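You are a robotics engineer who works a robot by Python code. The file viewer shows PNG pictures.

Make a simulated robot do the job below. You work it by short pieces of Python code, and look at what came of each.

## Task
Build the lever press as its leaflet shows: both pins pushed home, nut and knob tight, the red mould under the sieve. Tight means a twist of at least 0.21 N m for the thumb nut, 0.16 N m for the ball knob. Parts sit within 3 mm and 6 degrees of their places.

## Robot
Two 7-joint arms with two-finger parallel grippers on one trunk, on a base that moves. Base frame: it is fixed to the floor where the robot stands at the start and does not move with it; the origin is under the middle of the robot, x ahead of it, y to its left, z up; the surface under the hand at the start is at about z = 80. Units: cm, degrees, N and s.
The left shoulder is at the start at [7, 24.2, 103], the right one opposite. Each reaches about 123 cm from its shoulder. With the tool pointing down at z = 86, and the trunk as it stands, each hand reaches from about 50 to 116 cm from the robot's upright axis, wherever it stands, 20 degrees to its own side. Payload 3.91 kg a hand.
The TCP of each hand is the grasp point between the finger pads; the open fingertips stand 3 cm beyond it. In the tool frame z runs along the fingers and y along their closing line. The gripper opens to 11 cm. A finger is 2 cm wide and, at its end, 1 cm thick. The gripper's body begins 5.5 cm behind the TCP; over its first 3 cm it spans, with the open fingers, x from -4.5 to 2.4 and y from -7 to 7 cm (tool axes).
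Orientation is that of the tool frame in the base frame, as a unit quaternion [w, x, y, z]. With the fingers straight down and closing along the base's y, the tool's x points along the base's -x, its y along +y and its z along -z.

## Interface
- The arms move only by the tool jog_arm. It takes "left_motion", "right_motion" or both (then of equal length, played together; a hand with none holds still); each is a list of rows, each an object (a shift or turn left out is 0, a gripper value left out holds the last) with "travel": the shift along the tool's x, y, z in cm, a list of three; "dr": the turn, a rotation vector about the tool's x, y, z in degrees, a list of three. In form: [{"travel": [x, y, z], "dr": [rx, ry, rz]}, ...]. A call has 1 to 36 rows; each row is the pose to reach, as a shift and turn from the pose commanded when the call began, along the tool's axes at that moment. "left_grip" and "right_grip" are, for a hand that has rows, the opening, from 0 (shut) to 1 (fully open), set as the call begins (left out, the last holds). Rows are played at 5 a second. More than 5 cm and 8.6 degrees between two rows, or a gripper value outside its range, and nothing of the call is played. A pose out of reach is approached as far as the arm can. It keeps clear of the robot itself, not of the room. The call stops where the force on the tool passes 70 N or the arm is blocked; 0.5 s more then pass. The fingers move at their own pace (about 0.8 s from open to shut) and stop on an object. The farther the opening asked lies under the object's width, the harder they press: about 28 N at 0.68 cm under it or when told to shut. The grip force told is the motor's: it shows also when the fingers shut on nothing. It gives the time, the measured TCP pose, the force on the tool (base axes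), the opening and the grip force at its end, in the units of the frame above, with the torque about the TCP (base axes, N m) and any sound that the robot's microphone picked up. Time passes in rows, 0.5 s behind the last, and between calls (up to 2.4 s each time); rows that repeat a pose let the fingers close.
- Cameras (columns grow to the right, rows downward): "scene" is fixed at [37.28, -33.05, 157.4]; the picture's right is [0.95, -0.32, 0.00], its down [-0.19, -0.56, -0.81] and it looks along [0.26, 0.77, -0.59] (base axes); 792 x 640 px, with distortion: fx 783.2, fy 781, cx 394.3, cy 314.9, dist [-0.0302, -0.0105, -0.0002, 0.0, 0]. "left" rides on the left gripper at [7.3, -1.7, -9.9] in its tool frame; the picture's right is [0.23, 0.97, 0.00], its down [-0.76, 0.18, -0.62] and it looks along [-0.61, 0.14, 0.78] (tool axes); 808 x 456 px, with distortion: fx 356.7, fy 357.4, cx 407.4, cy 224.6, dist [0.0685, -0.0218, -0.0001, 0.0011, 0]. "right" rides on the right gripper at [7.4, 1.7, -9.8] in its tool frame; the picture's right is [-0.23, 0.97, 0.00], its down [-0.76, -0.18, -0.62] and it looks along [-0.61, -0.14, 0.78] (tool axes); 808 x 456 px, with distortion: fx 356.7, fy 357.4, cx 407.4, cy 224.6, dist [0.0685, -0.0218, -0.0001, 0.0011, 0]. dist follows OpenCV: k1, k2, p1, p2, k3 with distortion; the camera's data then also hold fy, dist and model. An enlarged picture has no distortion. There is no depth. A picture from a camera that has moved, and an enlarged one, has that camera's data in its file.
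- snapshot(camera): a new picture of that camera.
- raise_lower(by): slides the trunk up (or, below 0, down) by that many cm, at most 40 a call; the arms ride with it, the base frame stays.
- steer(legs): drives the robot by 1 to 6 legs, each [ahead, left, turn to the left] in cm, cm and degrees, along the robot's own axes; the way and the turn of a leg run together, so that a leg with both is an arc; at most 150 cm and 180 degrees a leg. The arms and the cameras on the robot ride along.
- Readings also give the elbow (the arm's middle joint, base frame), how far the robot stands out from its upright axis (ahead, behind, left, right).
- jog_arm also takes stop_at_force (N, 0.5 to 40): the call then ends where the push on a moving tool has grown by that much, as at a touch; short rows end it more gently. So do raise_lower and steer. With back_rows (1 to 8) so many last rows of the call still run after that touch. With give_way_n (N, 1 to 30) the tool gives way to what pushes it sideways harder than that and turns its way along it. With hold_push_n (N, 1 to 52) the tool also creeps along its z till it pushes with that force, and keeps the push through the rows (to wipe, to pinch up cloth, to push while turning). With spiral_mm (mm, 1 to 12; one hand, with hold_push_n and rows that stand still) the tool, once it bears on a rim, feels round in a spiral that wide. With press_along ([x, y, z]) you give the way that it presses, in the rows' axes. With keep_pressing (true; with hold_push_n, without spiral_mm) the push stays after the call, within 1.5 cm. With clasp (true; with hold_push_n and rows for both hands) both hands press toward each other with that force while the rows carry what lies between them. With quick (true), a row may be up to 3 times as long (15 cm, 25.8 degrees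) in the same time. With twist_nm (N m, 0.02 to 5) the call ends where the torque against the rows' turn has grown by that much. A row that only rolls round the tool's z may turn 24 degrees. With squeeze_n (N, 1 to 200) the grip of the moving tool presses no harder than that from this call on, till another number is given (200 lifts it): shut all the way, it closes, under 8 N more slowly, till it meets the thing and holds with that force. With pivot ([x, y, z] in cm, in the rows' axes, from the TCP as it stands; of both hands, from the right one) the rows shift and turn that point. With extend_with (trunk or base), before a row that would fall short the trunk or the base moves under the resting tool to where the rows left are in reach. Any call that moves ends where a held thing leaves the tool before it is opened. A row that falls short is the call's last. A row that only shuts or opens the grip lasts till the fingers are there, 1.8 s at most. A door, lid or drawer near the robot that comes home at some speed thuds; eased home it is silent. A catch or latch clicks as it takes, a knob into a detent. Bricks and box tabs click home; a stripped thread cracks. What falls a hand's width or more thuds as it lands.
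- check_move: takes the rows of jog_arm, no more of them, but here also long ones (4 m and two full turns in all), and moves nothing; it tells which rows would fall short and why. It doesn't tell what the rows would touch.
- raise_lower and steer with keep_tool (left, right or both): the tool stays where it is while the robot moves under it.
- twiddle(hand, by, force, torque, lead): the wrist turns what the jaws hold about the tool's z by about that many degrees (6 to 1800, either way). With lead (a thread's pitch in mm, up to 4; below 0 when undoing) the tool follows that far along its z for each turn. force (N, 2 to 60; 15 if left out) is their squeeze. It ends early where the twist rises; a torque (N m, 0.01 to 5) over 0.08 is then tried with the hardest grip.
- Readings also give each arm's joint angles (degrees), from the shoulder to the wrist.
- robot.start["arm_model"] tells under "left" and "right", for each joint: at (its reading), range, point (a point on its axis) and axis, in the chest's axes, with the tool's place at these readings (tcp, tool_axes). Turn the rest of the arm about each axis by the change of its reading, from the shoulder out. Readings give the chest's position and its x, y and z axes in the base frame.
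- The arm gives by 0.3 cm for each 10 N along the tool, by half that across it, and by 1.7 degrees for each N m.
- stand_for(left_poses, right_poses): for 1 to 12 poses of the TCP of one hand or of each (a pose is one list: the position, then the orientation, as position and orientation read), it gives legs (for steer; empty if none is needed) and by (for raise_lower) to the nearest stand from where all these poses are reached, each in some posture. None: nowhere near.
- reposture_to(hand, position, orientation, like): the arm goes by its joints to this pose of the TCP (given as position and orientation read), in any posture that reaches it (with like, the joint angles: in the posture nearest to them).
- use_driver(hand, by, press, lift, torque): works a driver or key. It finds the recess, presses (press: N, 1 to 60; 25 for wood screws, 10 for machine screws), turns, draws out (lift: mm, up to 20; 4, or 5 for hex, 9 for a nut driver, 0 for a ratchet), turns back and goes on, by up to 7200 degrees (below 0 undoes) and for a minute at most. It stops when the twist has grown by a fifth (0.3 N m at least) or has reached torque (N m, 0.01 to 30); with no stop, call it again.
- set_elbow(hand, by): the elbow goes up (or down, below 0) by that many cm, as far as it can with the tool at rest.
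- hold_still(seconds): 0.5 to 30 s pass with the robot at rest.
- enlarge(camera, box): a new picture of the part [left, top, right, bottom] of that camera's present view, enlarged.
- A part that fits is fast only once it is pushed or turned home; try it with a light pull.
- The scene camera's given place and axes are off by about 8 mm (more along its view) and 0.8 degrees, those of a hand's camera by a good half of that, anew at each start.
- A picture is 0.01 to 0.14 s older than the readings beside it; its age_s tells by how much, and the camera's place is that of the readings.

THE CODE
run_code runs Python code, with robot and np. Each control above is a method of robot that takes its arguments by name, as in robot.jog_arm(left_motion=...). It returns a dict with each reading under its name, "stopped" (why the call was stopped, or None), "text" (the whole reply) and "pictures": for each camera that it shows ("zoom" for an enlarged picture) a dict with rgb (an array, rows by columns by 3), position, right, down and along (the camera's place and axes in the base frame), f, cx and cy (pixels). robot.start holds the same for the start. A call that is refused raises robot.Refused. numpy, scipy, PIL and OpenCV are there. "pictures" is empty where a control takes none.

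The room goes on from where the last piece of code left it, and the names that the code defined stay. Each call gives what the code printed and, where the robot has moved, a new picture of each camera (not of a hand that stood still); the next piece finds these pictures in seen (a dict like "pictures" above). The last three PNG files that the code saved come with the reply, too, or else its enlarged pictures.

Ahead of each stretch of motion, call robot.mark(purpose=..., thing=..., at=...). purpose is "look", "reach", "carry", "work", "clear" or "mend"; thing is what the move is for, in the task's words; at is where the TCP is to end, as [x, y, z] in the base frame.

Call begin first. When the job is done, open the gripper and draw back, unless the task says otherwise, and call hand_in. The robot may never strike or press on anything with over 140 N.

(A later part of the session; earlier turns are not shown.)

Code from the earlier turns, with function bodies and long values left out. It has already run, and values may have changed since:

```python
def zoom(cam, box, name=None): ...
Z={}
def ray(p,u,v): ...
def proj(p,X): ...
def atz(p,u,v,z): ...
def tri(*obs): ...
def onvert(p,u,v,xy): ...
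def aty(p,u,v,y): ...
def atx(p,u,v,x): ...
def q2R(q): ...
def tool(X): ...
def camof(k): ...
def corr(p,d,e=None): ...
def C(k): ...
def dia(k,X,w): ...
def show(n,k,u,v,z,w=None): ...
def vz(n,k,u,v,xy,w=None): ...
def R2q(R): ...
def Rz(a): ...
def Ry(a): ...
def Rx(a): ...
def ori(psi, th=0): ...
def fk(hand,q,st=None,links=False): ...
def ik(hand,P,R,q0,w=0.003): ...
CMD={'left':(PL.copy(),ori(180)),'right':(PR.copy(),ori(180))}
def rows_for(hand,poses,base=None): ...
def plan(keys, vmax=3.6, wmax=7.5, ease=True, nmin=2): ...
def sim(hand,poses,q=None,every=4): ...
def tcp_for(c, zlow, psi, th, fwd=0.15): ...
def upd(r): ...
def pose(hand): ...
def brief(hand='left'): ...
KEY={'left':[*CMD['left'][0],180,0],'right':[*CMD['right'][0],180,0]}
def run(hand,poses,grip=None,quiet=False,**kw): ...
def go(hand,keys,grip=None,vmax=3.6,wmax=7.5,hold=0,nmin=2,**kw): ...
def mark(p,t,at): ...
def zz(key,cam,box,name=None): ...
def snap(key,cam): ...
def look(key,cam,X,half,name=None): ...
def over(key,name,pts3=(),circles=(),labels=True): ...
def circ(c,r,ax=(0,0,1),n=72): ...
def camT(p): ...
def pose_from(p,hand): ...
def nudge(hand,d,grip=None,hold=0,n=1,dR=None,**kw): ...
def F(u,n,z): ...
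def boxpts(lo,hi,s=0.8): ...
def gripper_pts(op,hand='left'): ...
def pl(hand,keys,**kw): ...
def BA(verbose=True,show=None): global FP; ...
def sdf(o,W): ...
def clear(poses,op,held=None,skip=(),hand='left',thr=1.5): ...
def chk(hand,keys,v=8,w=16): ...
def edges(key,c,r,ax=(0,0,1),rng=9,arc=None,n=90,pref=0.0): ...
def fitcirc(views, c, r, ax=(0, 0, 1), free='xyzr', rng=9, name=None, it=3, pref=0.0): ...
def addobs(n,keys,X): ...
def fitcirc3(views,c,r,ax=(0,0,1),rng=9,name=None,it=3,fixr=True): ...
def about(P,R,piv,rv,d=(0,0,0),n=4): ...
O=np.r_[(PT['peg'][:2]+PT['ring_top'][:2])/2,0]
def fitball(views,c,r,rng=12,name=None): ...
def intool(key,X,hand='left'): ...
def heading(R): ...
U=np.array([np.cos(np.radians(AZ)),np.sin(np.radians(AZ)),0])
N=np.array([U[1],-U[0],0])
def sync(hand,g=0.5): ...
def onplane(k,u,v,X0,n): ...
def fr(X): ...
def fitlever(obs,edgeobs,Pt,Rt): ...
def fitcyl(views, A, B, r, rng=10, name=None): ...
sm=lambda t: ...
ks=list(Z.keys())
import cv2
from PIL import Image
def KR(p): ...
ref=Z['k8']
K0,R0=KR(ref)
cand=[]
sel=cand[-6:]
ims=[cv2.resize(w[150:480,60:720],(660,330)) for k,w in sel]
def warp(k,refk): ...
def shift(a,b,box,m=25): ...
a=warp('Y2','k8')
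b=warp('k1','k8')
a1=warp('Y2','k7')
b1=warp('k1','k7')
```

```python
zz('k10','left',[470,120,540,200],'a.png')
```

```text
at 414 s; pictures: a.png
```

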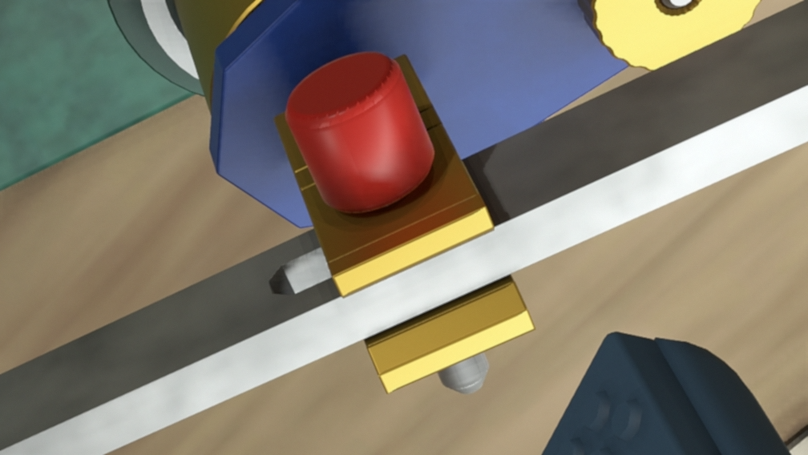

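```python
Hc,e=tri((C('k8'),128,342),(C('k10'),340,84));print(Hc,e,fr(Hc))
Tp,e=tri((C('k8'),668,240),(C('k10'),467,380));print(Tp,e,fr(Tp))
H1,e=tri((C('k7'),129,360),(C('k9'),362,80));print(H1,e,fr(H1))
print(O,U,N)
psi=np.degrees(np.arctan2(-N[1],-N[0]))%360;print(psi)
S=Hc-N*1.6; S[2]=Hc[2]+2.3
keys=[[*(S-N*2.0+[0,0,7]),psi-8,0],[*(S-N*0.6+[0,0,2]),psi,0],[*S,psi,0]]
print(np.round(keys,2));chk('left',keys)
```

```text
[ 66.81  25.25 104.17] [0.03, 0.03] [  0.11  -3.   104.17]
[ 72.76  24.84 104.27] [0.06, 0.06] [  0.02   2.97 104.27]
[ 67.6   36.19 104.21] [0.0, 0.0] [ 11.07  -2.82 104.21]
[69.8  24.98  0.  ] [0.06 1.   0.  ] [ 1.   -0.06  0.  ]
176.79999999999998
[[ 63.22  25.45 113.47 168.8    0.  ]
 [ 64.61  25.37 108.47 176.8    0.  ]
 [ 65.21  25.34 106.47 176.8    0.  ]]
5 every row is in reach
at 414 s; pictures: scene
```

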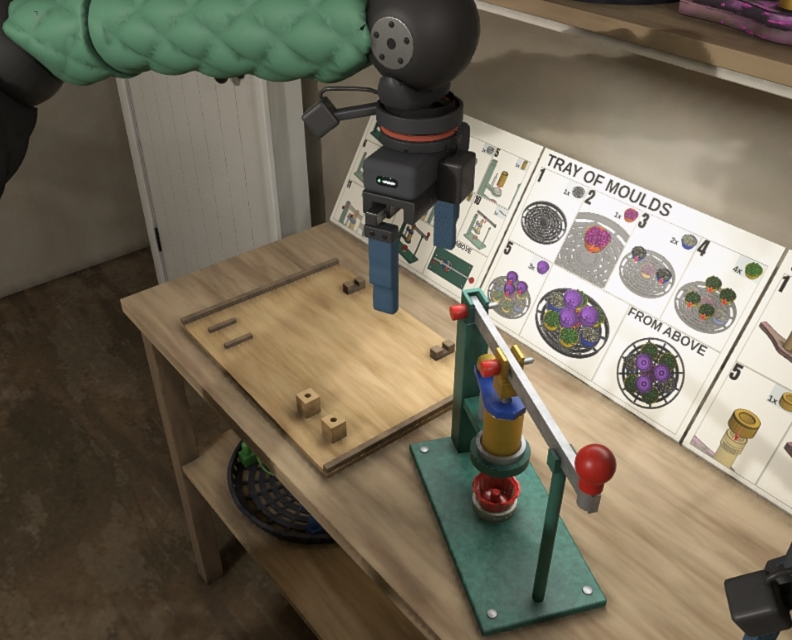

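```python
mark('mend','pin',Hc-N*0.85+[0,0,2.3])
r=go('left',keys,grip=0.02)
P,R=CMD['left']
ds=[0.15,0.3]+list(np.arange(0.37,1.05,0.06))
r=run('left',[(P+N*d,R) for d in ds],stop_at_force=3.0)
print(fr(pose('left')[0]))
zz('k11','scene',[470,340,545,395],'a.png')
a=warp('Y2','k8');b=warp('k11','k8')
print('tip',shift(a,b,[630,200,700,280]),'clevis',shift(a,b,[345,235,425,300]),shift(a,b,[505,200,575,260]))
```

```text
t 416.2 stopped None | P [ 65.25  25.24 106.55] dP [ 0.04 -0.1   0.08] dR [ 0.11 -0.   -0.12] | F [-0.1, -0.2, 0.6] M [-0.01, -0.01, -0.03] open 0.19 0.2 | q [-29.8, 126.3, 35.1, 103.3, 119.7, -82.7, 42.0] elbow [26.61, 58.57, 130.73]
  > ["left joints allow a turn about the tool's z of: [220.0, -140.0]"]
t 419.2 stopped stopped in row 13 (left hand): the force on the tool changed by as much as was asked; the commanded pose now lies on the row's line, as far along as the tool got | P [ 65.98  25.24 106.59] dP [-0.26 -0.04  0.12] dR [ 0.12  0.11 -0.12] | F [-1.3, 0.8, 0.1] M [0.01, 0.0, -0.02] open 0.19 0.0 | q [-30.6, 127.0, 35.3, 102.0, 120.0, -82.5, 41.4] elbow [26.76, 57.93, 130.53]
  > ["left joints allow a turn about the tool's z of: [220.0, -140.0]", "stopped in row 13 (left hand): the force on the tool changed by as much as was asked; the commanded pose now lies on the row's line, as far along as the tool got"]
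[  0.05  -3.83 106.59]
tip (7, 4, 0.994) clevis (2, -2, 0.971) (3, -1, 0.982)
at 419 s; pictures: scene, left, a.png
```

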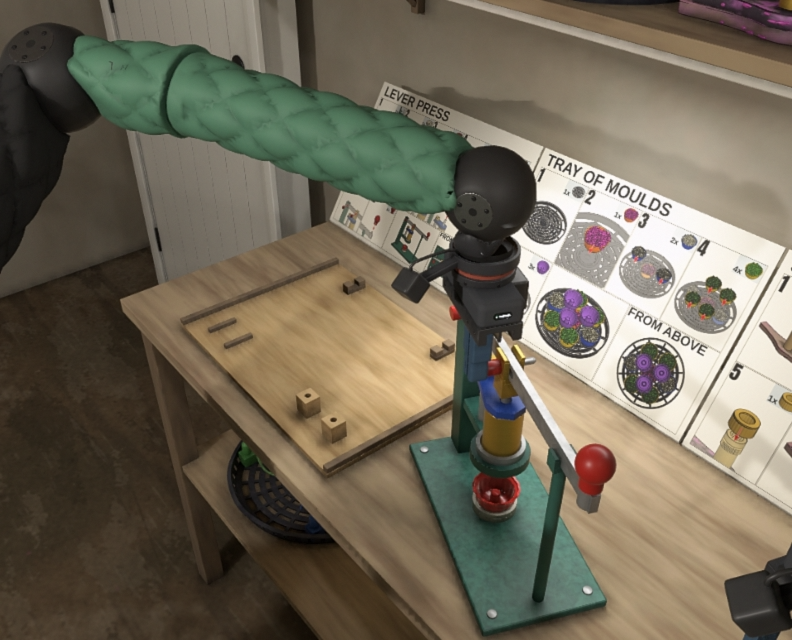

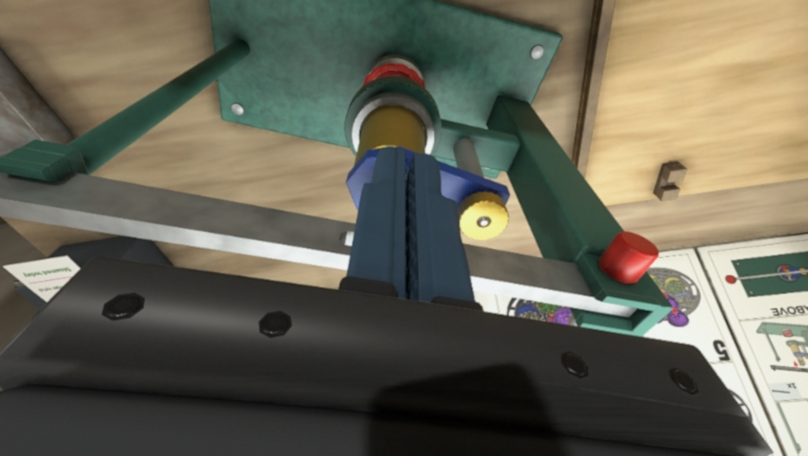

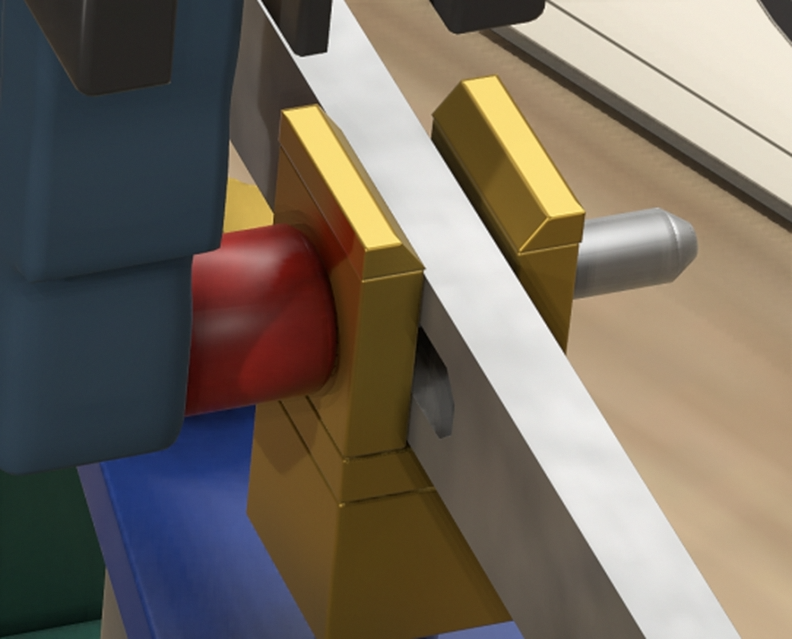

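```python
sync('left');P,R=CMD['left'];KEY['left']=[*P,heading(R)%360,0]
end=[56,25,120,psi,0]
mark('clear','pin',end)
r=go('left',[[*(P-N*1.2+[0,0,0.0]),psi,0],[*(P-N*2.5+[0,0,1.0]),psi,0]])
r=go('left',[[*(P-N*5+[0,0,6.0]),psi,0],end],grip=1.0)
zz('k12','scene',[470,340,545,395],'a.png')
zz('k13','scene',[440,285,510,335],'b.png')
zz('k14','scene',[400,270,640,640],'c.png')
a=warp('Y2','k8');b=warp('k12','k8')
print('pin2 head',shift(a,b,[110,260,220,400]),'tip',shift(a,b,[630,200,700,280]),'clevis',shift(a,b,[345,235,425,300]),shift(a,b,[505,200,575,260]))
a1=warp('Y2','k7');b1=warp('k13','k7')
print('pin1 head',shift(a1,b1,[100,270,220,440]),'tip',shift(a1,b1,[600,225,670,300]),'column',shift(a1,b1,[330,235,410,300]))
```

```text
t 420.0 stopped None | P [ 63.55  25.27 107.59] dP [ 0.07 -0.08 -0.03] dR [ 0.11 -0.12 -0.12] | F [-0.6, -2.3, -0.4] M [0.04, 0.02, 0.03] open 0.19 0.1 | q [-27.7, 125.5, 34.8, 105.2, 119.9, -83.4, 43.1] elbow [25.32, 58.97, 130.83]
  > ["left joints allow a turn about the tool's z of: [220.0, -140.0]"]
t 422.0 stopped None | P [ 55.9   25.07 119.8 ] dP [-0.1   0.07 -0.2 ] dR [-0.24 -0.22 -0.01] | F [0.2, -0.6, -1.2] M [0.0, 0.0, 0.03] open 11.02 0.1 | q [-16.9, 125.0, 37.6, 107.2, 126.4, -93.7, 46.0] elbow [19.83, 60.77, 133.77]
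  > ["left joints allow a turn about the tool's z of: [220.0, -140.0]"]
pin2 head (1, 0, 0.99) tip (2, -1, 0.996) clevis (-1, -1, 0.991) (0, -1, 0.985)
pin1 head (-1, 1, 0.996) tip (0, 1, 0.995) column (1, 1, 0.997)
at 422 s; pictures: scene, left, a.png, b.png, c.png
```

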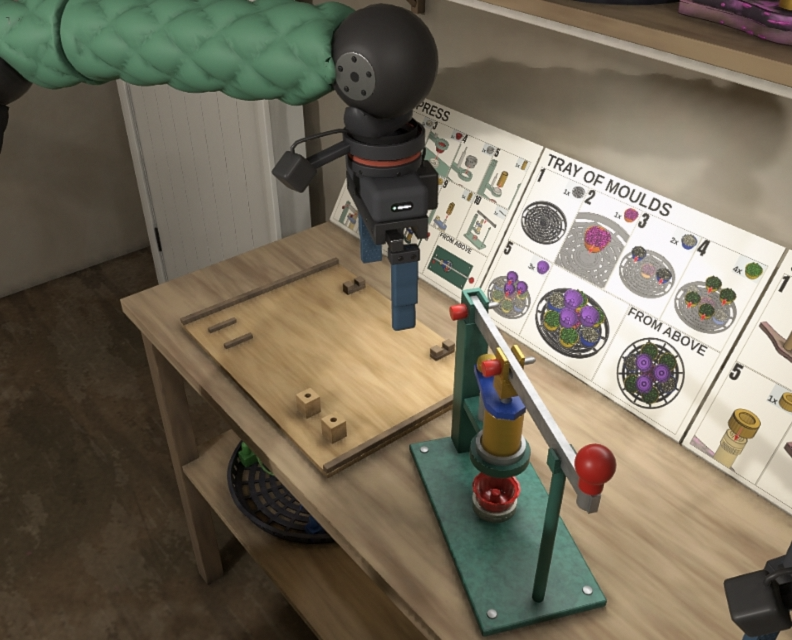

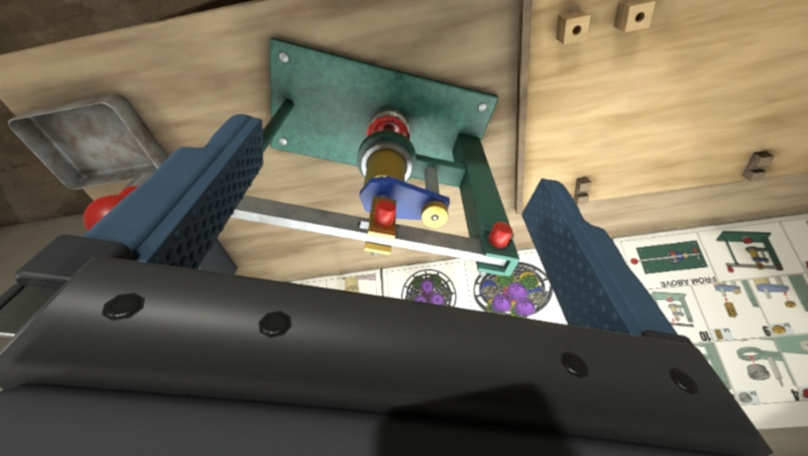

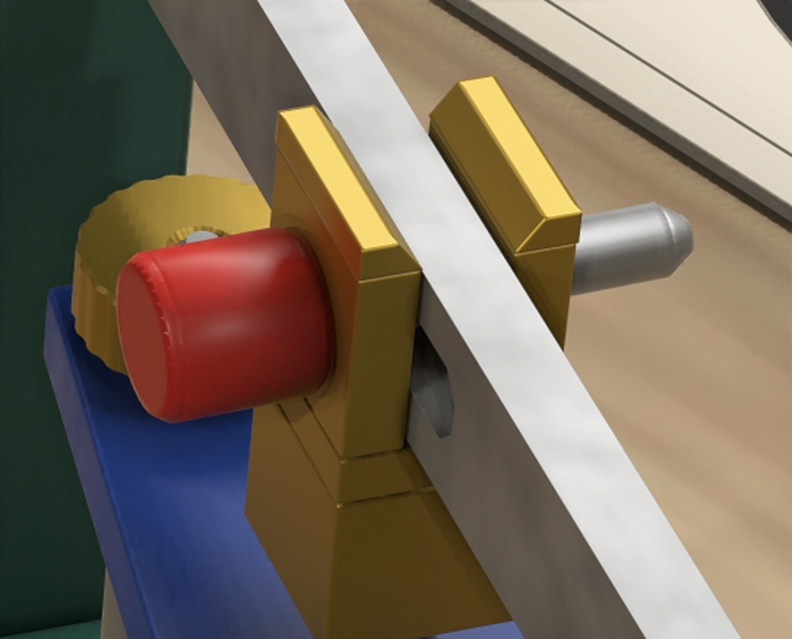

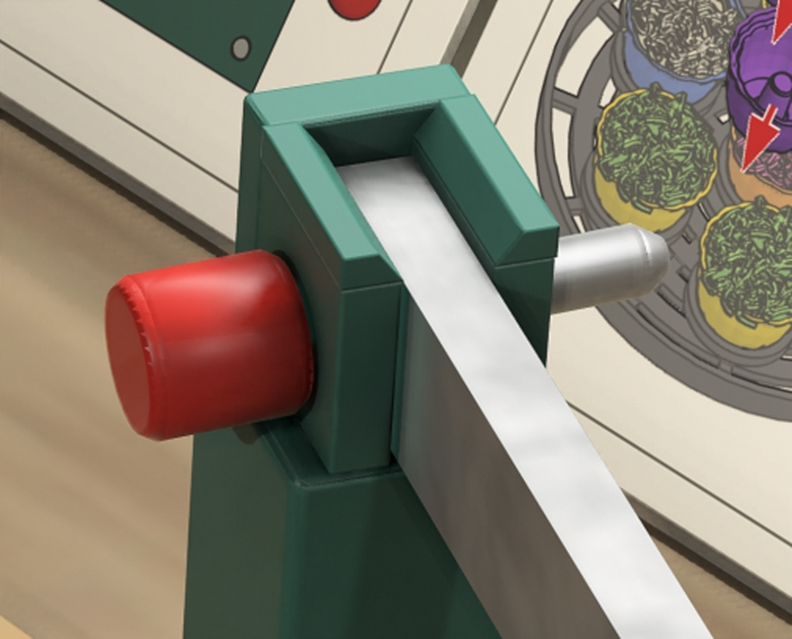

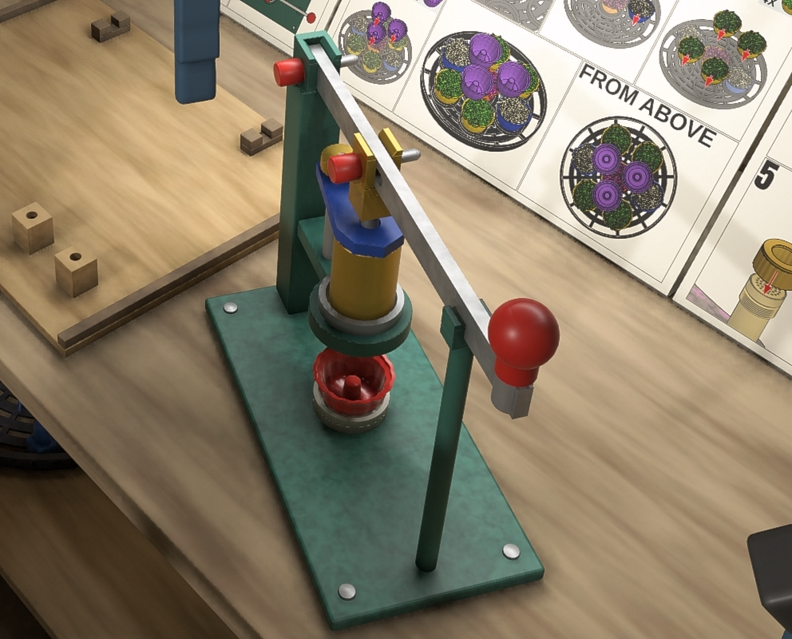

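Request:
hand_in()

```text
Handed in.
```

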